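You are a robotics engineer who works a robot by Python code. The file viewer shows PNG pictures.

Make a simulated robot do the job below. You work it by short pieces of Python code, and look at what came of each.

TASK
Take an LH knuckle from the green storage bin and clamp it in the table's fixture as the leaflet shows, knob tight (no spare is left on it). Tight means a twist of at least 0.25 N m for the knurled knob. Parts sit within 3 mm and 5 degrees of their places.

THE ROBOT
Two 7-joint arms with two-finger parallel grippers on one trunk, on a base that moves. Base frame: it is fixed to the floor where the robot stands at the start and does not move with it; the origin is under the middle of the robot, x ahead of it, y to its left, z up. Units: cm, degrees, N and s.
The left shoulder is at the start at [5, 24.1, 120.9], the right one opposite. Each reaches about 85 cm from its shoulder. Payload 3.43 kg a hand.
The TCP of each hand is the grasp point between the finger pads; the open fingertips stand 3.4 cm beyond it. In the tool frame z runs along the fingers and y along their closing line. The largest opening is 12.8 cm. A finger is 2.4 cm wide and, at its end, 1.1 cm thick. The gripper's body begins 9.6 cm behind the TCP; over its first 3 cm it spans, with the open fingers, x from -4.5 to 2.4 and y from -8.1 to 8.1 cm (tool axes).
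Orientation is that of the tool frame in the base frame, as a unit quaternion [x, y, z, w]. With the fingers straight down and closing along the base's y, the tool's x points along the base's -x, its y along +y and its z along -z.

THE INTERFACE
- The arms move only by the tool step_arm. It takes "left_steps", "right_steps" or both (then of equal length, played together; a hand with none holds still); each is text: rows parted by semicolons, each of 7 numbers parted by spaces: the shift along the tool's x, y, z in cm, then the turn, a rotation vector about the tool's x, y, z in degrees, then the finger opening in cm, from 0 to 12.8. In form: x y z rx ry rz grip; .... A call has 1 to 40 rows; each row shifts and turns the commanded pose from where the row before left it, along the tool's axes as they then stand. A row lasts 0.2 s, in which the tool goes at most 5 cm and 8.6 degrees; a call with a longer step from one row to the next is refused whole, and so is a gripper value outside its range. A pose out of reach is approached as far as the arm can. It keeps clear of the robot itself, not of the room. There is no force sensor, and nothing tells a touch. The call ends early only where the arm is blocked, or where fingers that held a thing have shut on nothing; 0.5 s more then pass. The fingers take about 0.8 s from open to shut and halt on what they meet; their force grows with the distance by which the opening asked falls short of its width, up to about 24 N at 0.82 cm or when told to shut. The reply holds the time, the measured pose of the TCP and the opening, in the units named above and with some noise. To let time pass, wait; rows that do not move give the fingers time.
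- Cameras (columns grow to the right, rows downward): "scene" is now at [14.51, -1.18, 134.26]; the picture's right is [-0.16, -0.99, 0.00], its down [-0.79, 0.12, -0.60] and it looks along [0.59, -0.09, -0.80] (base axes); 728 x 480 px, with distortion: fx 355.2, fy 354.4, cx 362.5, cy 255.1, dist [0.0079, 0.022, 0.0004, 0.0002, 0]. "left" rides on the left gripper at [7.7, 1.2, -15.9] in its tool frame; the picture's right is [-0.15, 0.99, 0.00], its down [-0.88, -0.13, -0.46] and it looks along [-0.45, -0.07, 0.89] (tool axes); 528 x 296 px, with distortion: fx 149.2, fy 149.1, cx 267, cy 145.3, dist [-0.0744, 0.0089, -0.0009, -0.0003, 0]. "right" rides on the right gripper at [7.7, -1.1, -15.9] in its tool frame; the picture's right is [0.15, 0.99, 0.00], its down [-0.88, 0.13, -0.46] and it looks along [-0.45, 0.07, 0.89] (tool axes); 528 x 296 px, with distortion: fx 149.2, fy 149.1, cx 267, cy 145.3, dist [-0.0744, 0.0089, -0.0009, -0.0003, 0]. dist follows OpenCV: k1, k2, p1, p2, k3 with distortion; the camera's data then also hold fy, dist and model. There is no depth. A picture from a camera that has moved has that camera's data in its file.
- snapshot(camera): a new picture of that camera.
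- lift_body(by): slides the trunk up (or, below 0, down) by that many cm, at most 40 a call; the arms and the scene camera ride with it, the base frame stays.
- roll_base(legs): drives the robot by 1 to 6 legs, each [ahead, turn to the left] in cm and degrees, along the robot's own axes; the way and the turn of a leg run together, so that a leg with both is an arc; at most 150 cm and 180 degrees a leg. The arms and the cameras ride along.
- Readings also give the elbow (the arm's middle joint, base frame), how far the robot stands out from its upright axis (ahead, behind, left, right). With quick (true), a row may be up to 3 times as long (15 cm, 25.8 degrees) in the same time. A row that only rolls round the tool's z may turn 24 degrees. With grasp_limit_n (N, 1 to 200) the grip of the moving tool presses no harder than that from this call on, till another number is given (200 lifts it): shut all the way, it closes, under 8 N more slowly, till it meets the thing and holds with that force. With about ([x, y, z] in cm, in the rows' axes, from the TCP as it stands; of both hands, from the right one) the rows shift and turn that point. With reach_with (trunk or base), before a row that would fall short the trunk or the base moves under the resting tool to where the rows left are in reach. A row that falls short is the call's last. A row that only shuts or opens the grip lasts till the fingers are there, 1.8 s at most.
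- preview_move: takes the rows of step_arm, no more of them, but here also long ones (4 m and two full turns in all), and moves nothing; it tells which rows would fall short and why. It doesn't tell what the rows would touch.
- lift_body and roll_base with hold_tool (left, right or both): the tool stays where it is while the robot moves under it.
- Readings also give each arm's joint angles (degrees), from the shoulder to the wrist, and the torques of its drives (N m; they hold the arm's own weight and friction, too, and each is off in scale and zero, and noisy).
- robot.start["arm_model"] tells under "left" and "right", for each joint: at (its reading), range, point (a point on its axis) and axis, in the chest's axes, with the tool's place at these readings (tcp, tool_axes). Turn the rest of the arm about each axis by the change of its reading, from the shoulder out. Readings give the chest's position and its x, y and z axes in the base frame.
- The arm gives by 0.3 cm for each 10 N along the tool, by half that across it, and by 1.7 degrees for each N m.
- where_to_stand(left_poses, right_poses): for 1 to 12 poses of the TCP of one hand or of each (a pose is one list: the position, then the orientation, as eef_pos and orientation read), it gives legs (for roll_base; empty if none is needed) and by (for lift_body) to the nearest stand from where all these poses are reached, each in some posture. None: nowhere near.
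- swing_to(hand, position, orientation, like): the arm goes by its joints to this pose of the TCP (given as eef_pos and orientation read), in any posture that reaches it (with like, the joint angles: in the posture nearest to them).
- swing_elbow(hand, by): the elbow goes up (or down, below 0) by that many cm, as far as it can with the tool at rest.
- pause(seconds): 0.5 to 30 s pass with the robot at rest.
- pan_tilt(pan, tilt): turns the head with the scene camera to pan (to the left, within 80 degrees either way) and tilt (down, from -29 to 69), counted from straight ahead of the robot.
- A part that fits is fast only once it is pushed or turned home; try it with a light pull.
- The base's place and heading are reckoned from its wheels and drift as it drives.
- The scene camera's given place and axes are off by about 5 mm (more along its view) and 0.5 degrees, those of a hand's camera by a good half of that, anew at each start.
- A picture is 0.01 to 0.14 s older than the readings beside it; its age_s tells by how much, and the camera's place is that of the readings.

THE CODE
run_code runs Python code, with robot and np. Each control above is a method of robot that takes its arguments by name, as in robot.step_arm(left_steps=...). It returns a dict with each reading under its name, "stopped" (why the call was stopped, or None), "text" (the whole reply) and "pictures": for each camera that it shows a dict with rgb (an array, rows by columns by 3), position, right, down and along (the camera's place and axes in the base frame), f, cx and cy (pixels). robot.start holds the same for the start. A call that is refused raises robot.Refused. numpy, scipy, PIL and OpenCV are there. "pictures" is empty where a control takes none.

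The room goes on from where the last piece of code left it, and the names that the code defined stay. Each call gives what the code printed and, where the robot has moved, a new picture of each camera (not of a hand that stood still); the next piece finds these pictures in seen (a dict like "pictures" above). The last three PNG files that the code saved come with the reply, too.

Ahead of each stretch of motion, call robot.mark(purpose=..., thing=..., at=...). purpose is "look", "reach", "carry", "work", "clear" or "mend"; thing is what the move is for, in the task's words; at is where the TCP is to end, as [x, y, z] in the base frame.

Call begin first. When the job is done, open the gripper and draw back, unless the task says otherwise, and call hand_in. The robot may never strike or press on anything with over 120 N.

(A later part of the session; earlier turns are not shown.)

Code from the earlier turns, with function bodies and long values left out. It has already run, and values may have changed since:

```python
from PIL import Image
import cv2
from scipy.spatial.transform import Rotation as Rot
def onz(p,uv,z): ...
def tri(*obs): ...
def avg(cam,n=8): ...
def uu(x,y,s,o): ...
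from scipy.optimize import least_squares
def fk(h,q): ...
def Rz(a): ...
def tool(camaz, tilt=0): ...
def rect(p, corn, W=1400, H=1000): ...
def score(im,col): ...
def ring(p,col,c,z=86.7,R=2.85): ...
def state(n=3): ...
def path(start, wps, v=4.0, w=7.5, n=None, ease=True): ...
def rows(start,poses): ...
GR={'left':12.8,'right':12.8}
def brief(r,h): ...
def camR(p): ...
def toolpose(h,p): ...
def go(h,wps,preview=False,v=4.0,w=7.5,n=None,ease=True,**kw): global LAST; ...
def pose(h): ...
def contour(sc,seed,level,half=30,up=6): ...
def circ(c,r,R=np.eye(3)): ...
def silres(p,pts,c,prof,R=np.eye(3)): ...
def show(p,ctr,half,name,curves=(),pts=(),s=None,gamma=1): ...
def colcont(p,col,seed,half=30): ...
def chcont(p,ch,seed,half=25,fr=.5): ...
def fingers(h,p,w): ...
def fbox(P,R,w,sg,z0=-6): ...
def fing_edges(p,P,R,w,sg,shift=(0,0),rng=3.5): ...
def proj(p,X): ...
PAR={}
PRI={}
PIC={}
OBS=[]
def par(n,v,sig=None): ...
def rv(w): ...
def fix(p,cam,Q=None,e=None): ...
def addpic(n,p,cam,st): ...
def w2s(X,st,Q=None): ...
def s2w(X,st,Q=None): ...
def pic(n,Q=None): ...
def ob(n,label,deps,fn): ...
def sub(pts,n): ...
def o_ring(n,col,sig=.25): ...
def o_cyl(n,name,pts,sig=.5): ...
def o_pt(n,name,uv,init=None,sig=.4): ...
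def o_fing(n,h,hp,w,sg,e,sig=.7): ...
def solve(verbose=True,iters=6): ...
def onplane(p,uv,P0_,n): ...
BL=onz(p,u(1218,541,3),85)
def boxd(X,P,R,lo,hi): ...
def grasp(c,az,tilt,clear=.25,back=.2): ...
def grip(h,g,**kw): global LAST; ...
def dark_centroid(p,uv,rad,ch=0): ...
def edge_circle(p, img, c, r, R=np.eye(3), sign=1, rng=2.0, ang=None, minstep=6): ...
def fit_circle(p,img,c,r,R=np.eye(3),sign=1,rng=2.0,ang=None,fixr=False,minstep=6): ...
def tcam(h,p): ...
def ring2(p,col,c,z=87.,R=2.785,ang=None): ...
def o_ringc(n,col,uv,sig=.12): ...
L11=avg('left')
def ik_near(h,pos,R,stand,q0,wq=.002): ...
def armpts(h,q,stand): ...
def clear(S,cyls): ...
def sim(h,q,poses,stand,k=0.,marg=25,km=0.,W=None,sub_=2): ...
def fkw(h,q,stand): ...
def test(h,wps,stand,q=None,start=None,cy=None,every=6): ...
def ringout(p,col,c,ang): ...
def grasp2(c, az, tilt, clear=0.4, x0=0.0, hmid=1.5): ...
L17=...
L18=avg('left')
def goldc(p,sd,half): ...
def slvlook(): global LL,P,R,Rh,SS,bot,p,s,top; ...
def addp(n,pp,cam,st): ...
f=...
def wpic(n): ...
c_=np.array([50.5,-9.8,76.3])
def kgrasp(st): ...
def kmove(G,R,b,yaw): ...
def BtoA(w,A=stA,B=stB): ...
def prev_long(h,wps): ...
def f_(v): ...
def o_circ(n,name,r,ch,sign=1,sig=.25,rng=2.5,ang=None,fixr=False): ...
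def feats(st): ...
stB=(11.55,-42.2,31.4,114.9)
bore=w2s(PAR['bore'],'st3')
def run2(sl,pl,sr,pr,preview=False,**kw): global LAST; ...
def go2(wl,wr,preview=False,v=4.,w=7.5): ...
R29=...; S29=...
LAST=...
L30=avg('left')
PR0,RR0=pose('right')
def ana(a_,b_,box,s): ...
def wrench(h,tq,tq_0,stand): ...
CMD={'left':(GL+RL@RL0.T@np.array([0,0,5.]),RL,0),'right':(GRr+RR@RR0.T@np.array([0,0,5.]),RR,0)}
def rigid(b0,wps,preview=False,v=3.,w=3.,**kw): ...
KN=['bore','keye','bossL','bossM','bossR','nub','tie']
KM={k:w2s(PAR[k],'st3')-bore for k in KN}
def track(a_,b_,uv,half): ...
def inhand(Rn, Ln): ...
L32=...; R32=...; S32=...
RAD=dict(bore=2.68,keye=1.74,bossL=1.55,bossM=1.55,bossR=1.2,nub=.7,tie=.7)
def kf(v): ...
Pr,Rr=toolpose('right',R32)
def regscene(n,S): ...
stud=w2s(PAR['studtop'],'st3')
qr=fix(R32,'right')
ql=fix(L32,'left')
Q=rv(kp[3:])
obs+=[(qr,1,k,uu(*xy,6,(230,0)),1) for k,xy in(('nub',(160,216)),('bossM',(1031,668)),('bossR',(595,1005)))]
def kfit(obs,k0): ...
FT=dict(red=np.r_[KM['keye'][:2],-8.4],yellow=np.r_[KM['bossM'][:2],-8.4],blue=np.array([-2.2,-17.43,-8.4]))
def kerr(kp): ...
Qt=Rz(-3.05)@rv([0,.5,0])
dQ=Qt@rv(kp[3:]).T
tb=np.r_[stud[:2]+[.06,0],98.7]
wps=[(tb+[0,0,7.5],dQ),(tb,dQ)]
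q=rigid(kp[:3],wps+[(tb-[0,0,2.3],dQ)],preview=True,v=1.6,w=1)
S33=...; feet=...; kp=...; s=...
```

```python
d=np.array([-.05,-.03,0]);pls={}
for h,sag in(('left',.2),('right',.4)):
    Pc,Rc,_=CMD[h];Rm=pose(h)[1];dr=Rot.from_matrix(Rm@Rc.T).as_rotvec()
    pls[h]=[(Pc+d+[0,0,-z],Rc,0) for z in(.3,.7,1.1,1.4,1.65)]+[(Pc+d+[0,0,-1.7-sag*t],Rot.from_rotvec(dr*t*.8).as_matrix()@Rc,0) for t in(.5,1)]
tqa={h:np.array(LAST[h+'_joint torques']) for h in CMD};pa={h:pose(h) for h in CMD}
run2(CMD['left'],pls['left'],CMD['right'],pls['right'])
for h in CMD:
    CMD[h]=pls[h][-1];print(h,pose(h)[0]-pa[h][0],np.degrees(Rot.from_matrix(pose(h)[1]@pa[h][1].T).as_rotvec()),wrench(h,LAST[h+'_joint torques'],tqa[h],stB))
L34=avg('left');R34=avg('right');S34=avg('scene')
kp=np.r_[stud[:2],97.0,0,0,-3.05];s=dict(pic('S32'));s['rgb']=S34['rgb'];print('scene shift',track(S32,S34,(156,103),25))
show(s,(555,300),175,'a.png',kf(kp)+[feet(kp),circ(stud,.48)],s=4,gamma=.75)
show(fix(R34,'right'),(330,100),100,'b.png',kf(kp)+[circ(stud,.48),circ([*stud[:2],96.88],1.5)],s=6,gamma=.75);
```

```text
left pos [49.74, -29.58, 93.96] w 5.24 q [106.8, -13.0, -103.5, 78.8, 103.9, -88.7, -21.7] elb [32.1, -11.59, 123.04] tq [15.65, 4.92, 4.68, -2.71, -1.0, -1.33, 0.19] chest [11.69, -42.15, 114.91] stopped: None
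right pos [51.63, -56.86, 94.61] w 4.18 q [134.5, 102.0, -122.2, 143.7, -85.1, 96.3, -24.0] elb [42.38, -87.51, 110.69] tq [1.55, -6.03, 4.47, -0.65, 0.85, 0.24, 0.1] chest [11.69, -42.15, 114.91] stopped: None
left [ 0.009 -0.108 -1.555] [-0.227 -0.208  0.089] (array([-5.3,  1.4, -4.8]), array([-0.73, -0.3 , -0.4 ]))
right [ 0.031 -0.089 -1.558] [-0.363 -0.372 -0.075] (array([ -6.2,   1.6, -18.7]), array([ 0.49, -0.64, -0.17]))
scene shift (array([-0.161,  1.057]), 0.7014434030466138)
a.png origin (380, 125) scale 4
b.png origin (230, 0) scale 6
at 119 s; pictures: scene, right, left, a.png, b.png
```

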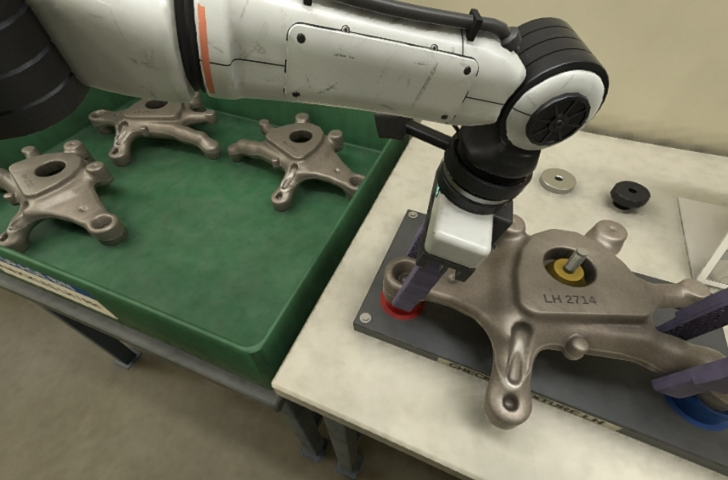

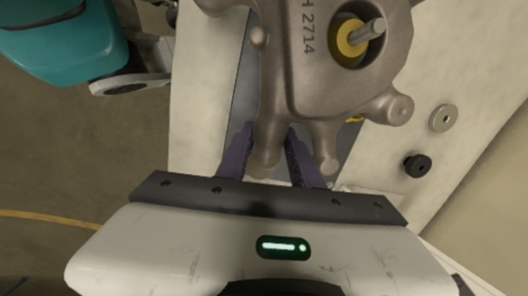

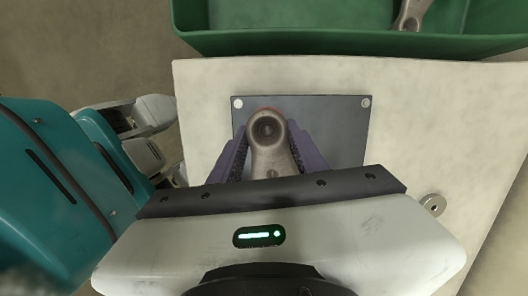

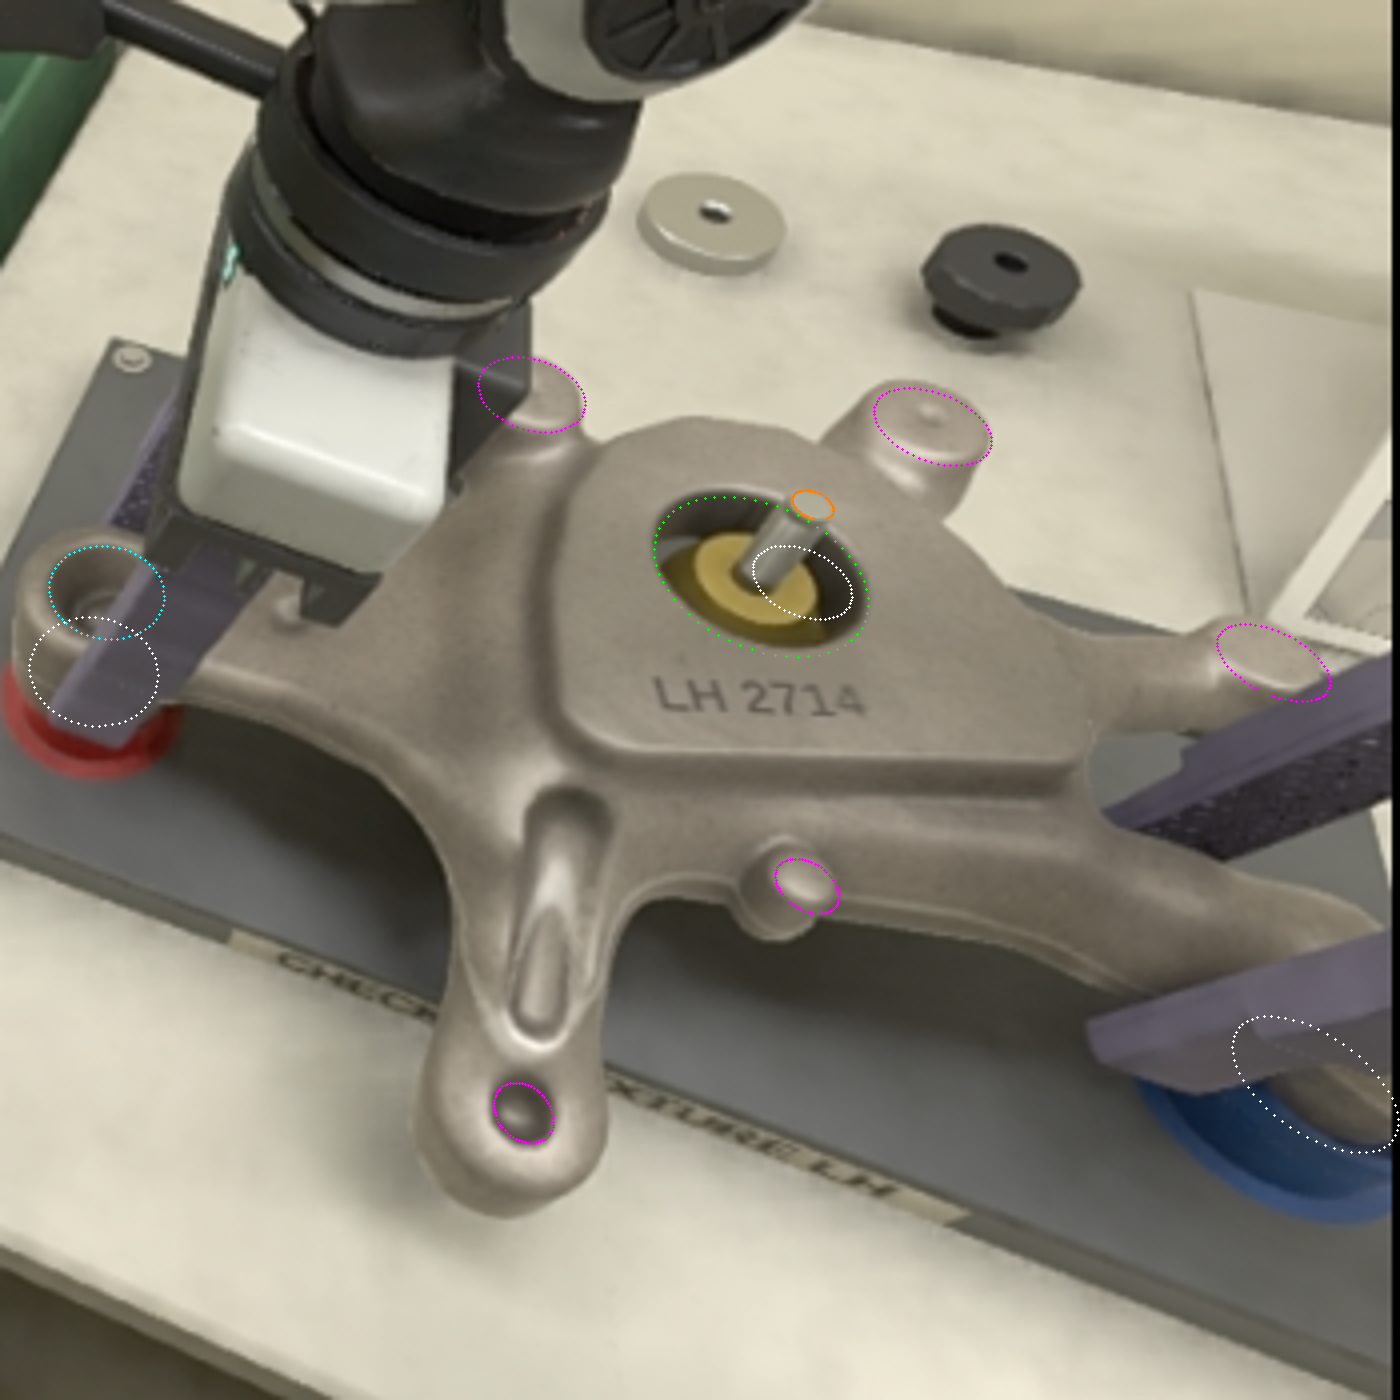

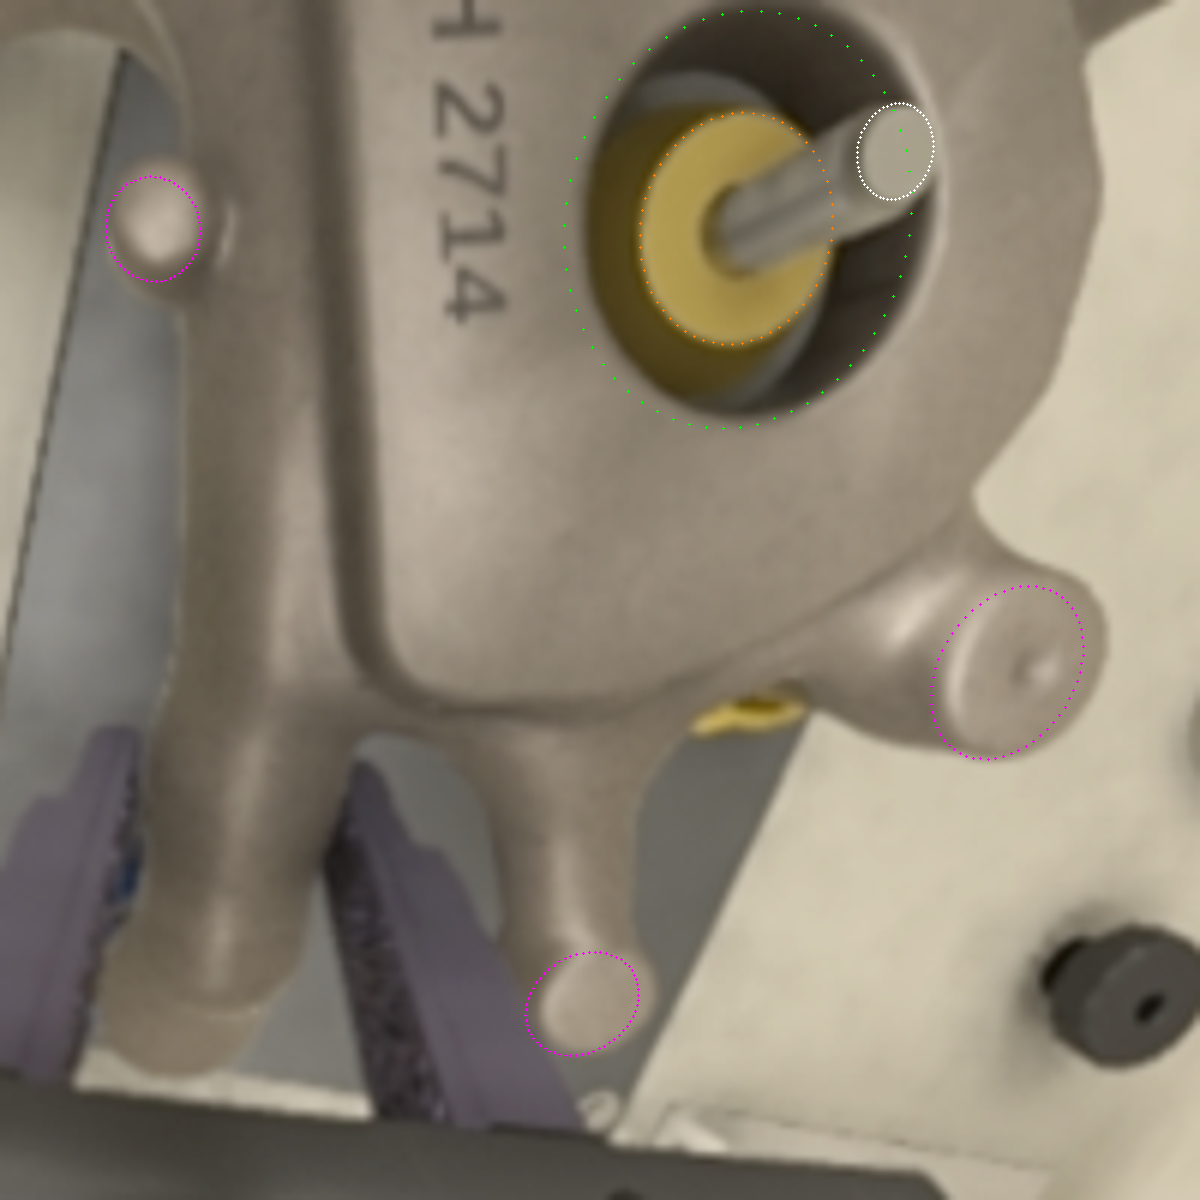

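```python
def kobs(S,Rn,Ln,sp_,rp_,kp,so=(380,125)):
    s=dict(pic('S29'));s['rgb']=S['rgb'];sh_=np.mean([track(S29,S,c,12)[0] for c in((558,180),(366,317),(630,193))],0);print('shift',sh_)
    s['cx']=s['cx']+sh_[0];s['cy']=s['cy']+sh_[1];Q=rv(kp[3:])
    obs=[(s,0,k,uu(*xy,4,so),w_) for k,xy,w_ in sp_];obs.append((s,0,'bore',proj(s,fit_circle(s,s['rgb'][...,0],kp[:3],2.68,Q,rng=3,ang=lambda a:not 30<a<80)[0])[0],1.5))
    if Rn is not None:
        qr=fix(Rn,'right');obs+=[(qr,1,k,uu(*xy,6,(230,0)),1) for k,xy in rp_];obs.append((qr,1,'bore',proj(qr,fit_circle(qr,qr['rgb'][...,0],kp[:3]+[.1,.05,0],2.68,Q,rng=4,ang=lambda a:not -10<a<100)[0])[0],1.5))
    if Ln is not None: obs.append((fix(Ln,'left'),2,'keye',proj(fix(L30,'left'),bore+KM['keye'])[0]+track(L30,Ln,(267,131),10)[0],1.5))
    return obs
kp=np.r_[stud[:2],97.2,0,0,-3.05]
kp=kfit(kobs(S34,R34,L34,(('bossM',(931,419),1),('bossR',(1272,657),.7),('nub',(805,881),.5),('tie',(526,1112),.3)),(('nub',(159,218)),('bossM',(1033,668)),('bossR',(597,1003))),kp),kp);kerr(kp)
ql=fix(L34,'left');c_=w2s([*PAR['ringred'],87],'st3');f=ringout(ql,'red',c_,lambda a:40<a<140);print('red ring',f[0]-c_,f[2],'eye',onz(ql,proj(fix(L30,'left'),bore+KM['keye'])[0]+track(L30,L34,(267,131),10)[0],93.28)-c_)
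c_=w2s(PAR['scrFL'],'st3');print('screw',fit_circle(ql,ql['rgb'][...,1],c_,.72,sign=-1)[0]-c_)
```

```text
Traceback (most recent call last):
  File "code71", line 11, in <module>
    kp=kfit(kobs(S34,R34,L34,(('bossM',(931,419),1),('bossR',(1272,657),.7),('nub',(805,881),.5),('tie',(526,1112),.3)),(('nub',(159,218)),('bossM',(1033,668)),('bossR',(597,1003))),kp),kp);kerr(kp)
            ~~~~^^^^^^^^^^^^^^^^^^^^^^^^^^^^^^^^^^^^^^^^^^^^^^^^^^^^^^^^^^^^^^^^^^^^^^^^^^^^^^^^^^^^^^^^^^^^^^^^^^^^^^^^^^^^^^^^^^^^^^^^^^^^^^^^^^^^^^^^^^^^^^^^^^^^^^^^^^^^^^^^^^^^^^^^^
  File "code71", line 3, in kobs
    s=dict(pic('S29'));s['rgb']=S['rgb'];sh_=np.mean([track(S29,S,c,12)[0] for c in((558,180),(366,317),(630,193))],0);print('shift',sh_)
                                                      ~~~~~^^^^^^^^^^^^
  File "code66", line 12, in track
    W=np.array([[1,0,x-half],[0,1,y0]],np.float32);cc,W=cv2.findTransformECC(g1[y0:y+half,x-half:x+half],g2,W,cv2.MOTION_TRANSLATION,(3,60,1e-5),None,1)
                                                        ~~~~~~~~~~~~~~~~~~~~^^^^^^^^^^^^^^^^^^^^^^^^^^^^^^^^^^^^^^^^^^^^^^^^^^^^^^^^^^^^^^^^^^^^^^^^^^^^
cv2.error: OpenCV(4.12.0) /io/opencv/modules/video/src/ecc.cpp:589: error: (-7:Iterations do not converge) The algorithm stopped before its convergence. The correlation is going to be minimized. Images may be uncorrelated or non-overlapped in function 'findTransformECC'
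at 119 s; pictures: none, as the robot has not moved
```

```python
def scenecam(S):
    s=dict(pic('S32'));s['rgb']=S['rgb'];sh_=np.mean([track(S32,S,c,h_)[0] for c,h_ in(((366,317),8),((284,190),16),((112,230),14))],0);print('shift',sh_)
    s['cx']=s['cx']+sh_[0];s['cy']=s['cy']+sh_[1];return s
def kobs(S,Rn,Ln,sp_,rp_,kp,so=(380,125)):
    s=scenecam(S);Q=rv(kp[3:])
    obs=[(s,0,k,uu(*xy,4,so),w_) for k,xy,w_ in sp_];obs.append((s,0,'bore',proj(s,fit_circle(s,s['rgb'][...,0],kp[:3],2.68,Q,rng=3,ang=lambda a:not 30<a<80)[0])[0],1.5))
    if Rn is not None:
        qr=fix(Rn,'right');obs+=[(qr,1,k,uu(*xy,6,(230,0)),1) for k,xy in rp_];obs.append((qr,1,'bore',proj(qr,fit_circle(qr,qr['rgb'][...,0],kp[:3]+[.1,.05,0],2.68,Q,rng=4,ang=lambda a:not -10<a<100)[0])[0],1.5))
    if Ln is not None: obs.append((fix(Ln,'left'),2,'keye',proj(fix(L30,'left'),bore+KM['keye'])[0]+track(L30,Ln,(267,131),10)[0],1.5))
    return obs
kp=np.r_[stud[:2],97.2,0,0,-3.05]
kp=kfit(kobs(S34,R34,L34,(('bossM',(931,419),1),('bossR',(1272,657),.7),('nub',(805,881),.5),('tie',(526,1112),.3)),(('nub',(159,218)),('bossM',(1033,668)),('bossR',(597,1003))),kp),kp);kerr(kp)
ql=fix(L34,'left');c_=w2s([*PAR['ringred'],87],'st3');f=ringout(ql,'red',c_,lambda a:40<a<140);print('red ring',f[0]-c_,f[2],'eye',onz(ql,proj(fix(L30,'left'),bore+KM['keye'])[0]+track(L30,L34,(267,131),10)[0],93.28)-c_)
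c_=w2s(PAR['scrFL'],'st3');print('screw',fit_circle(ql,ql['rgb'][...,1],c_,.72,sign=-1)[0]-c_)
```

```text
shift [0.375 0.237]
[ 55.267 -44.724  97.255   0.351  -0.102  -2.729   0.07   -0.013   0.037
  -0.017  -0.162   0.016] [-0.2 -0.2 -0.3 -0.5  0.3 -0.2 -0.2 -0.3  0.7  0.4  0.3  0.1 -0.4  0.2
  0.   0.3 -0.2 -0.4  0.1 -0.4  0.5 -0.1  0.2 -0.1 -1.1  0.1]
red [-0.043  0.255  0.343]
yellow [0.055 0.281 0.248]
blue [0.13  0.177 0.144]
bore [ 0.007  0.153 -2.707]
red ring [-0.072 -0.091  0.   ] 16 eye [-0.076  0.008  6.28 ]
screw [-0.082 -0.128  0.   ]
at 119 s; pictures: none, as the robot has not moved
```

```python
pls={'left':[(CMD['left'][0]+[.0,-.17,0],CMD['left'][1],0),(CMD['left'][0]+[.02,-.19,-.28],CMD['left'][1],0)],'right':[(CMD['right'][0]+[-.04,-.17,.08],CMD['right'][1],0),(CMD['right'][0]+[-.04,-.19,-.03],CMD['right'][1],0)]}
run2(CMD['left'],pls['left'],CMD['right'],pls['right'])
for h in CMD:
    CMD[h]=pls[h][-1];print(h,pose(h)[0]-pa[h][0],wrench(h,LAST[h+'_joint torques'],tqa[h],stB))
L35=avg('left');R35=avg('right');S35=avg('scene')
def retrack(obs,olds,news):
    out=[];cams=[scenecam(news[0])]+[None if n is None else fix(n,h) for n,h in zip(news[1:],('right','left'))]
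    for q,i,k,uv,w_ in obs:
        if cams[i] is None: continue
        if k=='bore': uv2=proj(cams[i],fit_circle(cams[i],cams[i]['rgb'][...,0],onz(cams[i],uv,97.2),2.68,rng=3,ang=(lambda a:not 30<a<80) if i==0 else (lambda a:not -10<a<100))[0])[0]
        else:
            try: d,cc=track(olds[i],news[i],uv,10)
            except Exception: continue
            if cc<.8: continue
            uv2=uv+d
        out.append((cams[i],i,k,uv2,w_))
    return out
ob34=kobs(S34,R34,L34,(('bossM',(931,419),1),('bossR',(1272,657),.7),('nub',(805,881),.5),('tie',(526,1112),.3)),(('nub',(159,218)),('bossM',(1033,668)),('bossR',(597,1003))),kp)
ob35=retrack(ob34,(S34,R34,L34),(S35,R35,L35));kp=kfit(ob35,kp);kerr(kp)
```

```text
left pos [49.74, -29.58, 93.96] w 5.25 q [106.8, -13.2, -103.4, 78.5, 103.9, -88.9, -21.8] elb [32.52, -11.86, 123.34] tq [11.74, 2.22, 4.01, -2.52, -0.71, 0.21, 0.16] chest [11.66, -42.05, 115.01] stopped: None
right pos [51.63, -56.87, 94.61] w 4.18 q [134.4, 102.4, -121.9, 143.6, -85.1, 96.4, -24.4] elb [42.31, -87.87, 110.97] tq [0.8, -5.79, 3.75, -0.73, 0.78, 1.19, 0.02] chest [11.66, -42.05, 115.01] stopped: None
left [ 0.012 -0.108 -1.557] (array([  1.2,  -5. , -15.1]), array([-0.37,  0.77, -0.22]))
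right [ 0.037 -0.117 -1.474] (array([ -6.4,  -1.9, -20.3]), array([ 0.46, -0.57, -0.08]))
shift [0.375 0.237]
shift [ 0.858 -0.026]
[ 55.234 -44.764  97.286   0.418  -0.114  -2.754   0.109   0.004   0.097
   0.004  -0.125   0.014] [-0.1 -0.4 -0.2 -0.6  0.2 -0.1 -0.2 -0.3  0.6  0.3  0.4  0.  -0.5  0.2
 -0.   0.2 -0.2 -0.3  0.  -0.4  0.7  0.   0.6  0.  -0.8  0.1]
red [-0.067  0.228  0.391]
yellow [0.023 0.248 0.276]
blue [0.093 0.148 0.154]
bore [-0.025  0.113 -2.676]
at 119 s; pictures: scene
```

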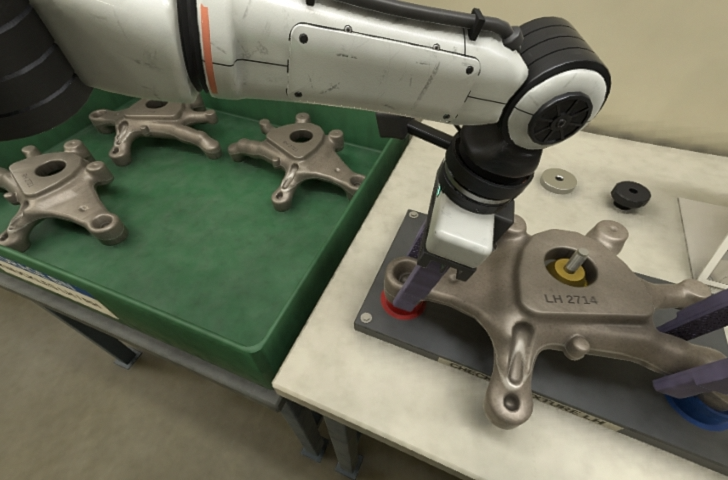

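```python
qr=fix(R35,'right');s=scenecam(S35)
for nm,q,a1,a2 in(('right',qr,lambda a:not -10<a<100,lambda a:not -25<a<75),('scene',s,lambda a:not 30<a<80,lambda a:not 20<a<95)):
    fb=fit_circle(q,q['rgb'][...,0],[*stud[:2],97.27],2.68,rng=4,ang=a1)
    fs=fit_circle(q,q['rgb'][...,0],[*stud[:2],96.88],1.5,sign=-1,rng=3,ang=a2)
    print(nm,'bore',fb,'sleeve',fs,'diff',fb[0]-fs[0])
ft=fit_circle(qr,qr['rgb'][...,1],stud,.48,sign=-1,rng=3,ang=lambda a:a>60 or a<-60,minstep=2);print('stud',ft)
show(qr,(358,38),38,'a.png',[circ([*ft[0][:2],97.27],2.68),circ([*ft[0][:2],96.88],1.5),circ(ft[0],.48)],gamma=.75);
```

```text
shift [ 0.858 -0.026]
right bore (array([ 55.419, -44.713,  97.27 ]), np.float64(2.694343812887659), 42, np.float64(0.21641761833116122)) sleeve (array([ 55.332, -44.841,  96.88 ]), np.float64(1.5211036779136418), 43, np.float64(0.14239205324346413)) diff [0.087 0.128 0.39 ]
scene bore (array([ 55.257, -44.727,  97.27 ]), np.float64(2.671216570598234), 47, np.float64(0.23028129594467328)) sleeve (array([ 55.175, -44.834,  96.88 ]), np.float64(1.5136040519063882), 43, np.float64(0.09541045055750144)) diff [0.082 0.107 0.39 ]
stud (array([ 55.385, -44.836,  99.962]), np.float64(0.47708756313987194), 37, np.float64(0.21797139132225374))
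a.png origin (320, 0) scale 11
at 119 s; pictures: a.png
```

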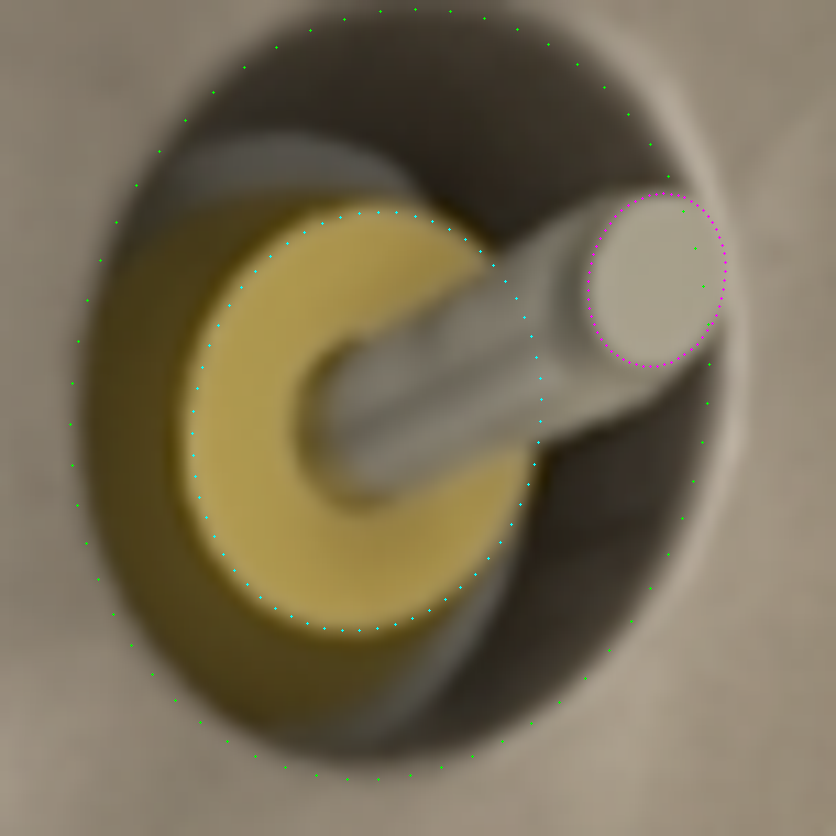

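```python
addp('L17',L17,'left','st2');addp('L18',L18,'left','st2')
w0=tri((pic('L17'),(270,34)),(pic('L12'),(119,101)),(pic('S17'),(295,308)))[0];k0=tri((pic('L17'),(179,52)),(pic('L12'),(38,48)),(pic('S17'),(345,301)),(pic('L23'),(123,146)))[0];print(w0,k0)
ims=[]
for n in('L12','L18','L23','L8','S17','S28'):
    q=pic(n);st=PIC[n][2];w_=w2s(s2w(w0,'st2'),st);half=int(np.ptp(proj(q,circ(w_,3.2)),axis=0).max()*.8)
    ims.append(cv2.resize(show(q,proj(q,w_)[0],half,None,[circ(w_,3.2),circ([*w_[:2],85],3.2),circ(w_,.65)],s=12,gamma=.8),(480,480),interpolation=cv2.INTER_AREA))
Image.fromarray(np.vstack([np.hstack(ims[:3]),np.hstack(ims[3:])])).save('a.png');ims=[]
for n,q,st in(('L12',pic('L12'),'st2'),('L18',pic('L18'),'st2'),('L23',pic('L23'),'st2'),('L11',fix(L11,'left'),'st2'),('R34',fix(R34,'right'),'st3'),('S33',scenecam(S33),'st3')):
    w_=w2s(s2w(k0,'st2'),st);half=int(np.ptp(proj(q,circ(w_,2.7)),axis=0).max()*.9)
    ims.append(cv2.resize(show(q,proj(q,w_-[0,0,1])[0],half,None,[circ(w_,2.7),circ(w_-[0,0,1.5],2.7),circ([*w_[:2],85],1.3),circ(w_,.6)],s=12,gamma=.5),(480,480),interpolation=cv2.INTER_AREA))
Image.fromarray(np.vstack([np.hstack(ims[:3]),np.hstack(ims[3:])])).save('b.png')
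```

```text
[ 86.3  -45.17  86.08] [ 85.17 -55.95  87.86]
shift [0.001 0.163]
at 119 s; pictures: a.png, b.png
```

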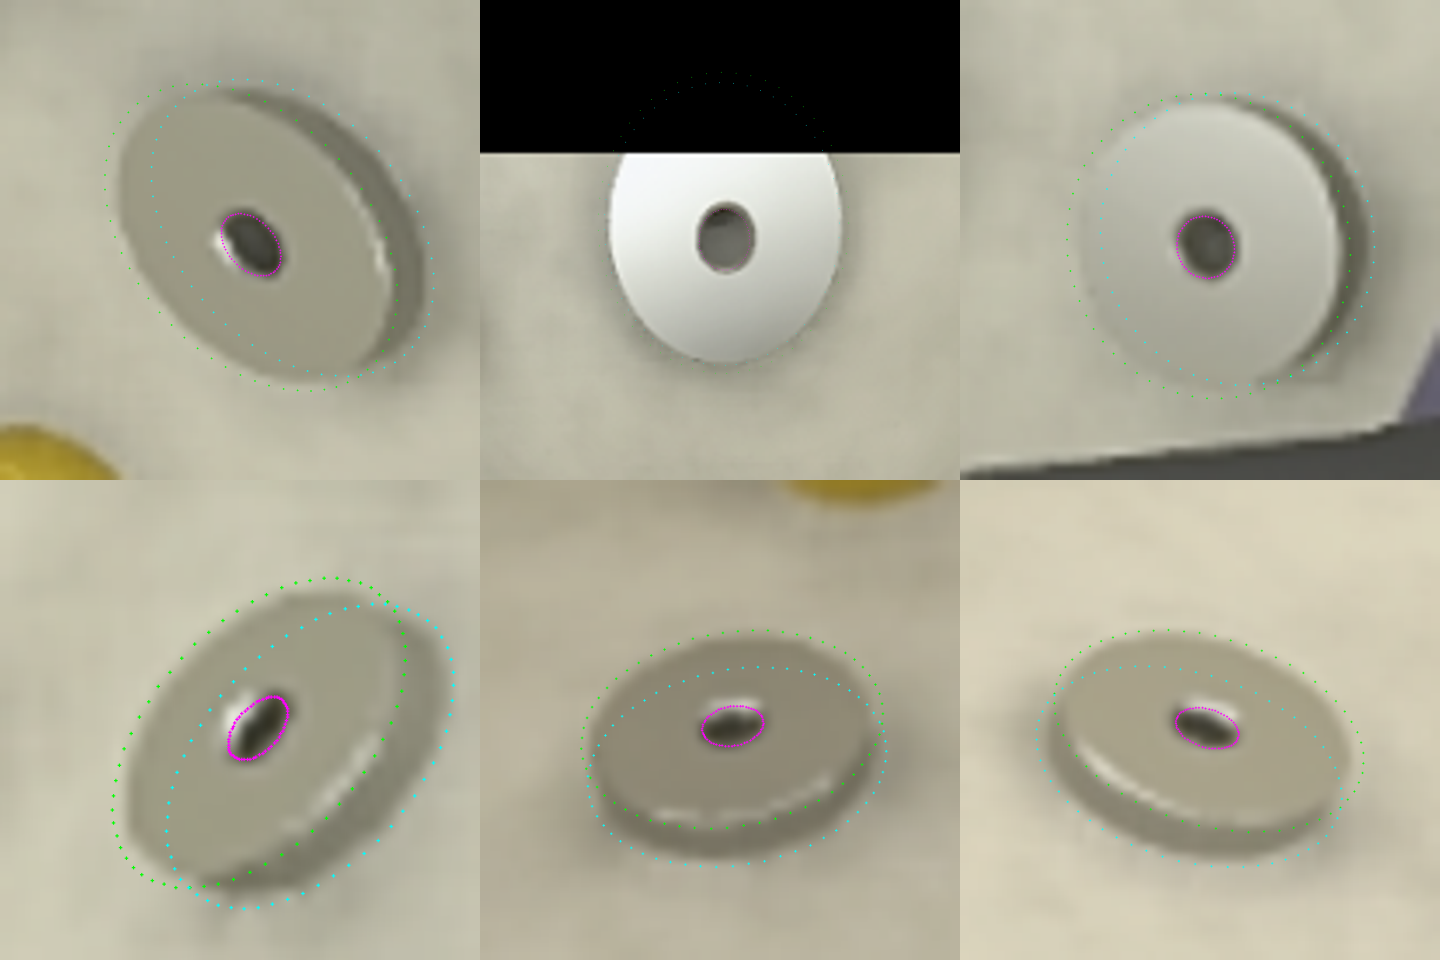

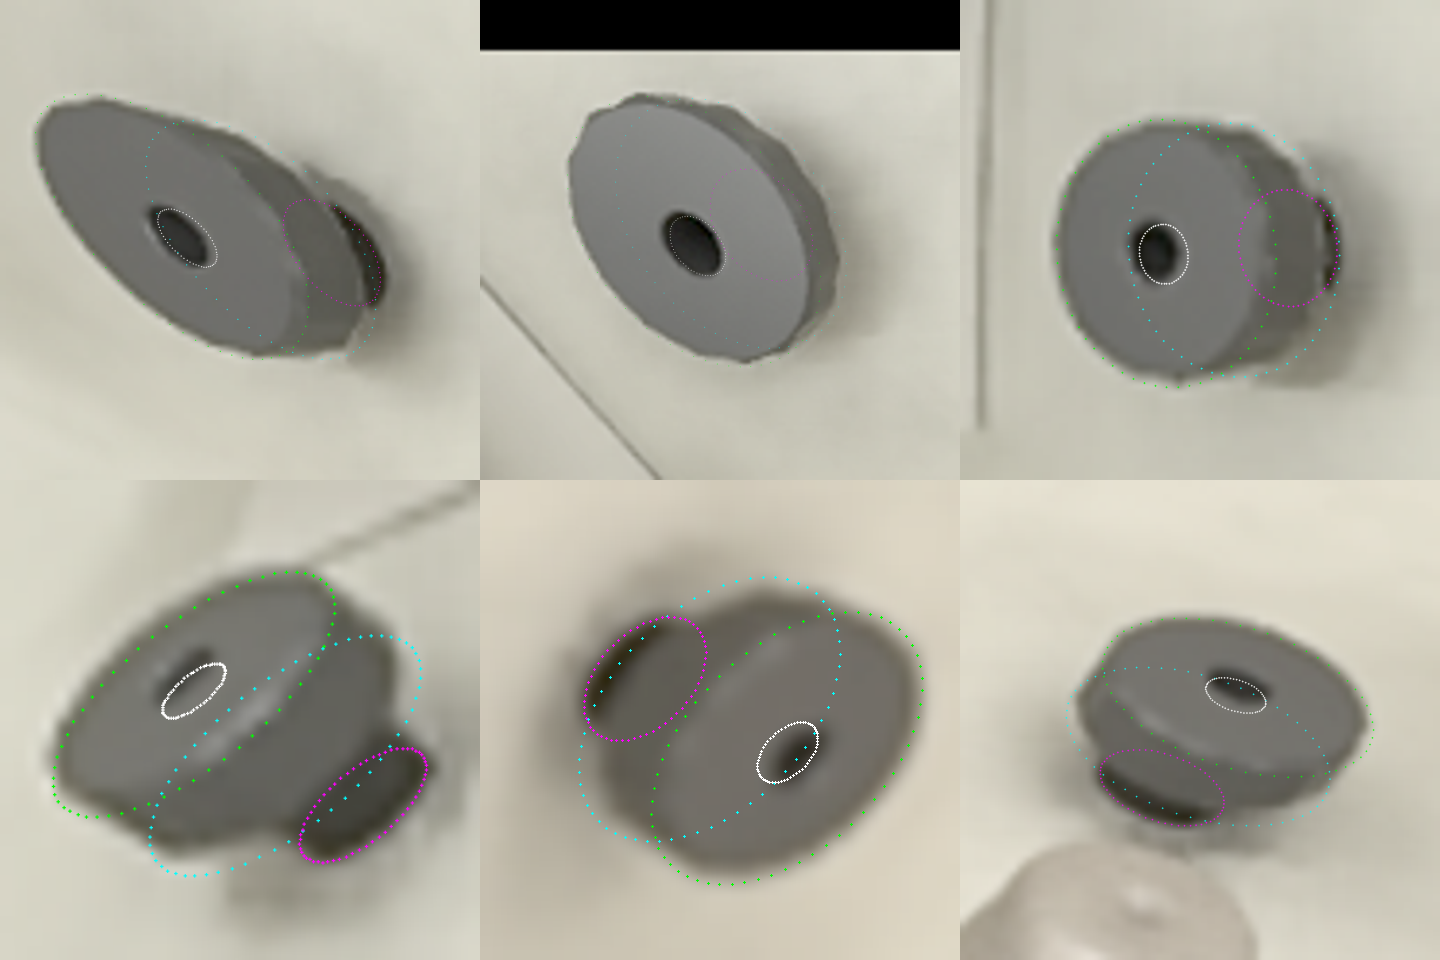

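```python
robot.mark(purpose="clear",thing="LH knuckle",at=(CMD['right'][0]+[0,0,8]).round(1).tolist())
r=robot.step_arm(left_steps='0 0 0 0 0 0 7.5',right_steps='0 0 0 0 0 0 5.9');LAST=r;GR['left']=7.5;GR['right']=5.9;brief(r,'left');brief(r,'right')
S36=avg('scene');R36=avg('right');L36=avg('left')
kp=kfit(retrack([o for o in ob35 if o[1]==0],(S35,),(S36,None,None)),kp);kerr(kp)
r=robot.lift_body(by=7.5);LAST=r;brief(r,'left');brief(r,'right')
stB=(11.6,-42.2,31.4,122.4)
wash=w2s(s2w(w0,'st2'),'st3');wash[2]=85;knob=w2s(s2w(k0,'st2'),'st3');knob[2]=85;print(wash,knob)
G,Rw=grasp2(wash,65,15,.15,x0=-.3,hmid=.7);print(G)
P,R=pose('right')
wr=[(P+[2,1,4],R,6.5),(np.array([70,-49,104.]),tool(82,12),8.5),(G+[0,0,5],Rw,8.6)]
cy=[(stud,2.2,100)]
q=test('right',wr+[(G,Rw,8.6)],stB,cy=cy)
Rq=tool(115,15);Tq=np.r_[stud[:2],97.3]+Rz(50)@(G-wash)
q=test('right',[(G+[-3,0,9],Rw,0),(Tq+[12,0,6],Rq,0),(Tq+[0,0,4],Rq,0),(Tq,Rq,0)],stB,q,cy=cy)
TL3=w2s(PAR['lTL'],'st3');BL3=w2s(s2w(BL,'st2'),'st3');edge=np.vstack([np.linspace(BL3,TL3,60)+[.06*k,-k,0] for k in range(0,12)]);Gk=knob+[0,0,4.5]
for az in(120,135,150,165,180,195):
    Rk=tool(az);print(az,'body %.1f'%min(boxd(edge,Gk+[0,0,z],Rk,[-3.2,-6.6,-17],[2.6,6.6,-9.6]) for z in range(0,14,2)),'box %.1f'%min(boxd(edge,Gk+[0,0,z],Rk,[-6,-2.5,-18],[0,2.5,-9.6]) for z in range(0,14,2)),'cam %.1f'%boxd(edge,Gk,Rk,[4,-4,-20],[10.5,2,-14.5]))
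Rk=tool(165)
q=test('right',[(Tq+[1,0,5],Rq,0),(np.array([72,-50,104.]),tool(145,5),0),(Gk+[0,0,6],Rk,0),(Gk,Rk,0)],stB,q,cy=cy)
q=test('right',[(Gk+[-2,2,9],Rk,0),(np.array([68,-47,107.]),tool(200),0),(np.r_[stud[:2],106],tool(235),0),(np.r_[stud[:2],104],tool(235),0)],stB,q,cy=cy)
```

```text
left pos [49.76, -29.56, 93.38] w 7.43 q [106.2, -13.3, -103.9, 78.5, 103.4, -88.5, -21.5] elb [32.23, -11.99, 122.65] tq [13.06, 2.14, 4.29, -1.55, -0.27, -0.13, 0.09] chest [11.53, -42.18, 114.89] stopped: None
right pos [51.43, -57.09, 94.01] w 5.89 q [133.5, 103.5, -122.5, 143.8, -86.2, 95.9, -25.3] elb [41.8, -87.93, 110.23] tq [2.53, -6.74, 5.25, -1.21, 0.11, -0.04, 0.09] chest [11.53, -42.18, 114.89] stopped: None
shift [ 0.497 -0.146]
[ 55.343 -44.746  97.211   1.141  -0.394  -2.563   0.      0.      0.
   0.      0.      0.   ] [-0.6 -0.3  0.3  0.2 -0.1 -0.2 -0.3 -0.4  0.3  0.2  0.   0.   0.   0.
  0.   0. ]
red [0.03  0.329 0.491]
yellow [0.188 0.399 0.198]
blue [ 0.304  0.264 -0.151]
bore [ 0.083  0.131 -2.751]
left pos [49.72, -29.63, 100.96] w 7.43 q [107.2, -13.6, -104.7, 78.5, 104.7, -87.7, -21.6] elb [32.49, -11.79, 130.56] tq [13.02, 3.08, 4.35, -1.87, -0.1, -0.33, 0.02] chest [11.66, -42.12, 122.18] stopped: None
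right pos [51.56, -57.09, 101.44] w 5.89 q [130.1, 102.8, -119.2, 143.8, -85.5, 95.0, -25.1] elb [41.41, -87.87, 117.94] tq [3.04, -6.29, 5.34, -1.5, 0.17, 0.08, 0.05] chest [11.66, -42.12, 122.18] stopped: None
[ 86.377 -44.076  85.   ] [ 85.389 -54.87   85.   ]
[ 86.164 -44.533  88.745]
    5 [ 120.   76. -114.  111.  -78.   82.  -22.] [ 51. -81. 126.] 0.0
    11 [  96.   48. -109.   56.  -71.   67.  -32.] [ 59. -67. 124.] 0.0
    14 [  86.   44. -108.   49.  -70.   60.  -33.] [ 59. -65. 120.] 0.0
   clear [ 9.8 15.3] err 0.0
    5 [ 104.   57. -106.   76.  -73.   75.  -35.] [ 57. -72. 126.] 0.0
    11 [ 114.   70. -105.  110.  -69.   84.  -45.] [ 53. -78. 127.] 0.0
    15 [ 110.   75. -109.  126.  -77.   75.  -34.] [ 52. -80. 125.] 0.0
   clear [11.1  9.2] err 0.0
120 body 2.8 box 2.0 cam 10.5
135 body 1.8 box 2.7 cam 9.1
150 body 1.2 box 4.1 cam 7.6
165 body 1.2 box 5.3 cam 6.2
180 body 1.8 box 5.9 cam 4.8
195 body 1.5 box 6.0 cam 3.6
    5 [ 112.   65. -109.   97.  -74.   89.  -77.] [ 54. -76. 127.] 0.0
    11 [  93.   48. -110.   48.  -76.   78. -136.] [ 59. -67. 123.] 0.0
    13 [  88.   47. -109.   45.  -76.   74. -137.] [ 59. -67. 121.] 0.0
   clear [11.  10.5] err 0.0
    5 [ 109.   57. -109.   79.  -79.   89. -131.] [ 57. -72. 128.] 0.0
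    11 [ 119.   62. -108.  121.  -74.   90. -135.] [ 55. -75. 130.] 0.0
    14 [ 117.   61. -110.  126.  -77.   86. -142.] [ 55. -75. 129.] 0.0
   clear [12.3 12.5] err 0.0
at 121 s; pictures: scene, right, left
```

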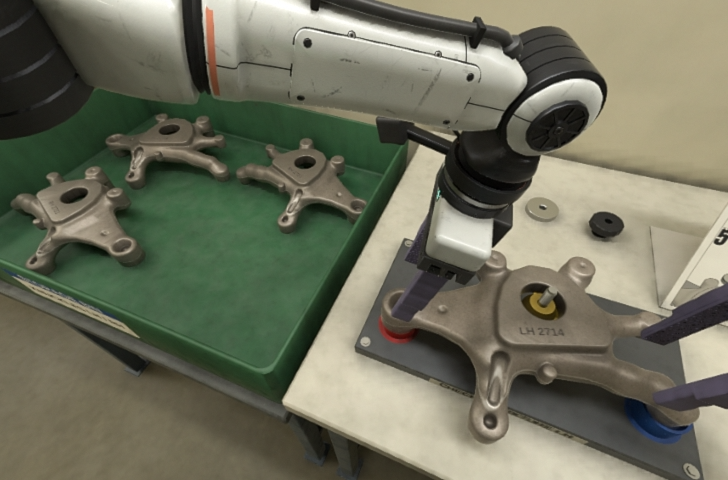

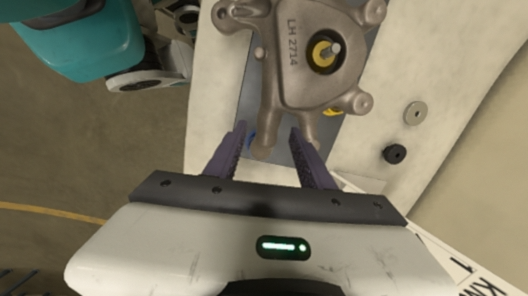

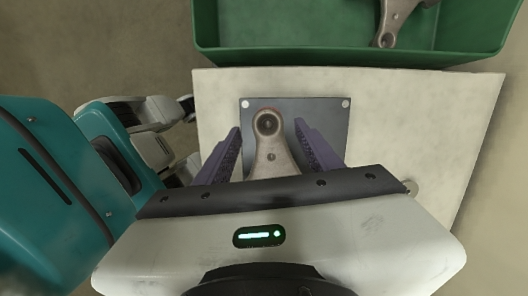

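```python
R37=avg('right');S37=avg('scene');L37=avg('left')
def boreoff(q,a1,a2):
    fb=fit_circle(q,q['rgb'][...,0],[*(stud[:2]+[.05,.1]),97.27],2.68,rng=3,ang=a1);fs=fit_circle(q,q['rgb'][...,0],[*stud[:2],96.88],1.5,sign=-1,rng=2.5,ang=a2);print('bore',fb[0]-stud,fb[1:],'sleeve',fs[0]-stud,'diff',fb[0]-fs[0])
boreoff(fix(R37,'right'),lambda a:not -10<a<60,lambda a:not -25<a<75);boreoff(fix(S37,'scene'),lambda a:not 30<a<80,lambda a:not 20<a<95)
Pl,Rl=pose('left');wl=[(Pl+[-1,2,4],Rl,7.5),(np.array([36,-2,108.]),tool(125,5),7.5)]
q=go2(wl,wr+[(G,Rw,8.6)],preview=True)
if 'fall short' not in q['text']:
    robot.mark(purpose="reach",thing="washer (leaflet step 5)",at=G.round(1).tolist())
    go2(wl,wr)
    R38=avg('right');S38=avg('scene');L38=avg('left');p=fix(R38,'right');print(pose('right')[0]-G)
    f=fit_circle(p,p['rgb'][...,1],wash+[0,0,1.1],.68,rng=3);print(f,f[0]-wash)
    show(p,proj(p,wash)[0],45,'a.png',[circ(wash,3.05),circ(wash+[0,0,1.1],3.05),circ(wash+[0,0,1.1],.65)]+fingers('right',R38,8.6))
```

```text
bore [ 0.036  0.117 -2.692] (np.float64(2.686666981170418), 48, np.float64(0.18285006685485697)) sleeve [-0.04   0.007 -3.082] diff [0.076 0.11  0.39 ]
bore [ 0.047  0.085 -2.692] (np.float64(2.683809425135748), 47, np.float64(0.17661340131620523)) sleeve [-0.04  -0.022 -3.082] diff [0.086 0.107 0.39 ]
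15 rows every row is in reach
left pos [35.97, -1.87, 108.02] w 7.43 q [115.8, 45.6, -104.8, 109.6, 106.0, -92.6, -25.1] elb [10.64, 9.67, 132.05] tq [12.16, -2.19, 4.77, -1.52, -0.24, 0.02, 0.01] chest [11.66, -42.2, 122.46] stopped: None
right pos [86.0, -44.33, 93.68] w 8.52 q [96.9, 44.8, -119.1, 53.4, -62.5, 60.9, -32.5] elb [59.09, -65.57, 124.15] tq [14.74, -0.65, 5.7, -2.96, 0.13, -0.18, 0.06] chest [11.66, -42.2, 122.46] stopped: None
[-0.067  0.177  4.873]
(array([ 86.389, -43.937,  86.1  ]), np.float64(0.7084847381672731), 60, np.float64(0.09958650962431599)) [0.012 0.138 1.1  ]
a.png origin (222, 85) scale 10
at 125 s; pictures: scene, right, left, a.png
```

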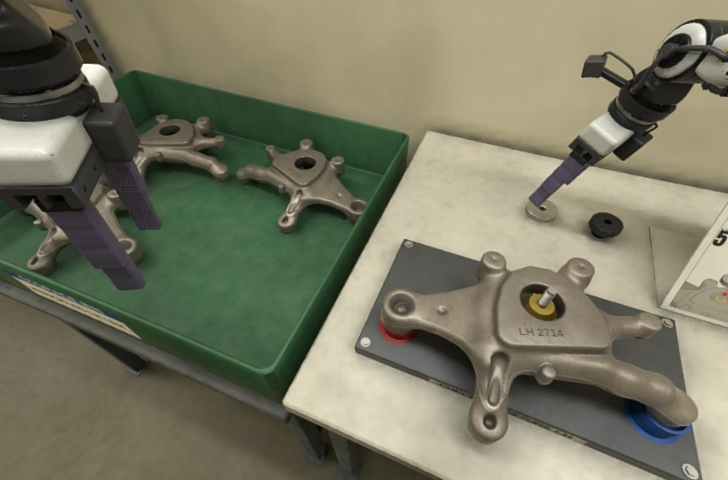

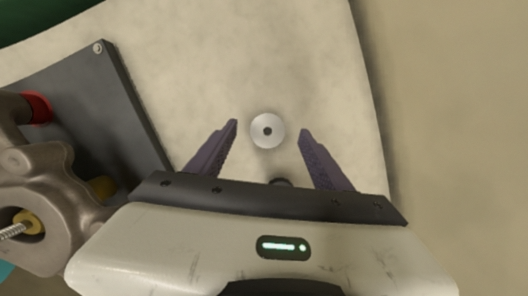

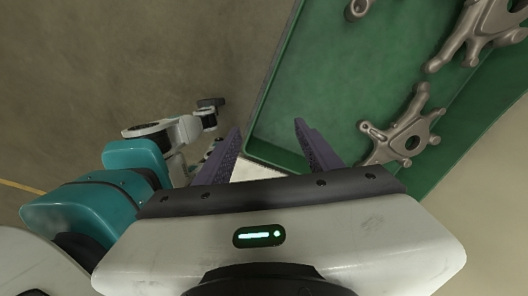

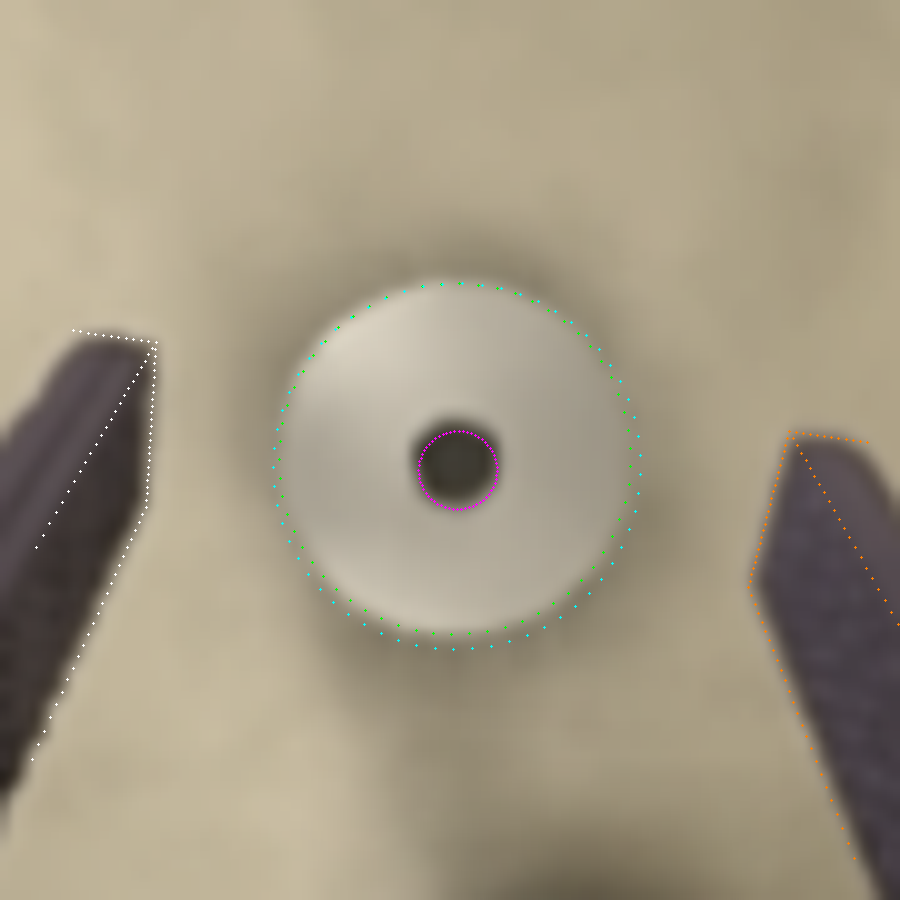

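```python
wash=np.array([86.385,-43.97,85]);G,Rw=grasp2(wash,65,15,.15,x0=-.35,hmid=.7)
go('right',[(G,Rw,8.6)],v=2)
grip('right',0)
R39=avg('right');S39=avg('scene');p=fix(R39,'right');P,R=toolpose('right',R39);print(P-G)
f=fit_circle(p,p['rgb'][...,1],wash+[0,0,1.1],.7,rng=3);print(f,R.T@(f[0]-P))
c_=f[0];rw=LAST['right_width']/2+.04
show(p,proj(p,c_)[0],36,'a.png',[circ(c_-[0,0,1.1],rw),circ(c_,rw),circ(c_,.7)]+fingers('right',R39,LAST['right_width']));
```

```text
right pos [86.34, -44.49, 89.09] w 8.52 q [90.7, 42.7, -118.3, 49.6, -62.2, 56.7, -34.1] elb [59.21, -64.42, 121.86] tq [14.65, 0.1, 5.48, -3.27, 0.16, -0.01, -0.04] chest [11.64, -42.19, 122.46] stopped: None
right pos [86.32, -44.49, 89.08] w 5.85 q [90.7, 42.8, -118.3, 49.6, -62.2, 56.8, -34.1] elb [59.21, -64.42, 121.86] tq [14.58, -0.21, 5.4, -2.88, 0.03, -0.23, 0.11] chest [11.65, -42.19, 122.46] stopped: None
[ 0.097 -0.108  0.385]
(array([ 86.529, -44.058,  86.1  ]), np.float64(0.7247031944489211), 60, np.float64(0.2904204057798716)) [-0.303  0.019  3.055]
a.png origin (231, 98) scale 12
at 127 s; pictures: scene, right, a.png
```

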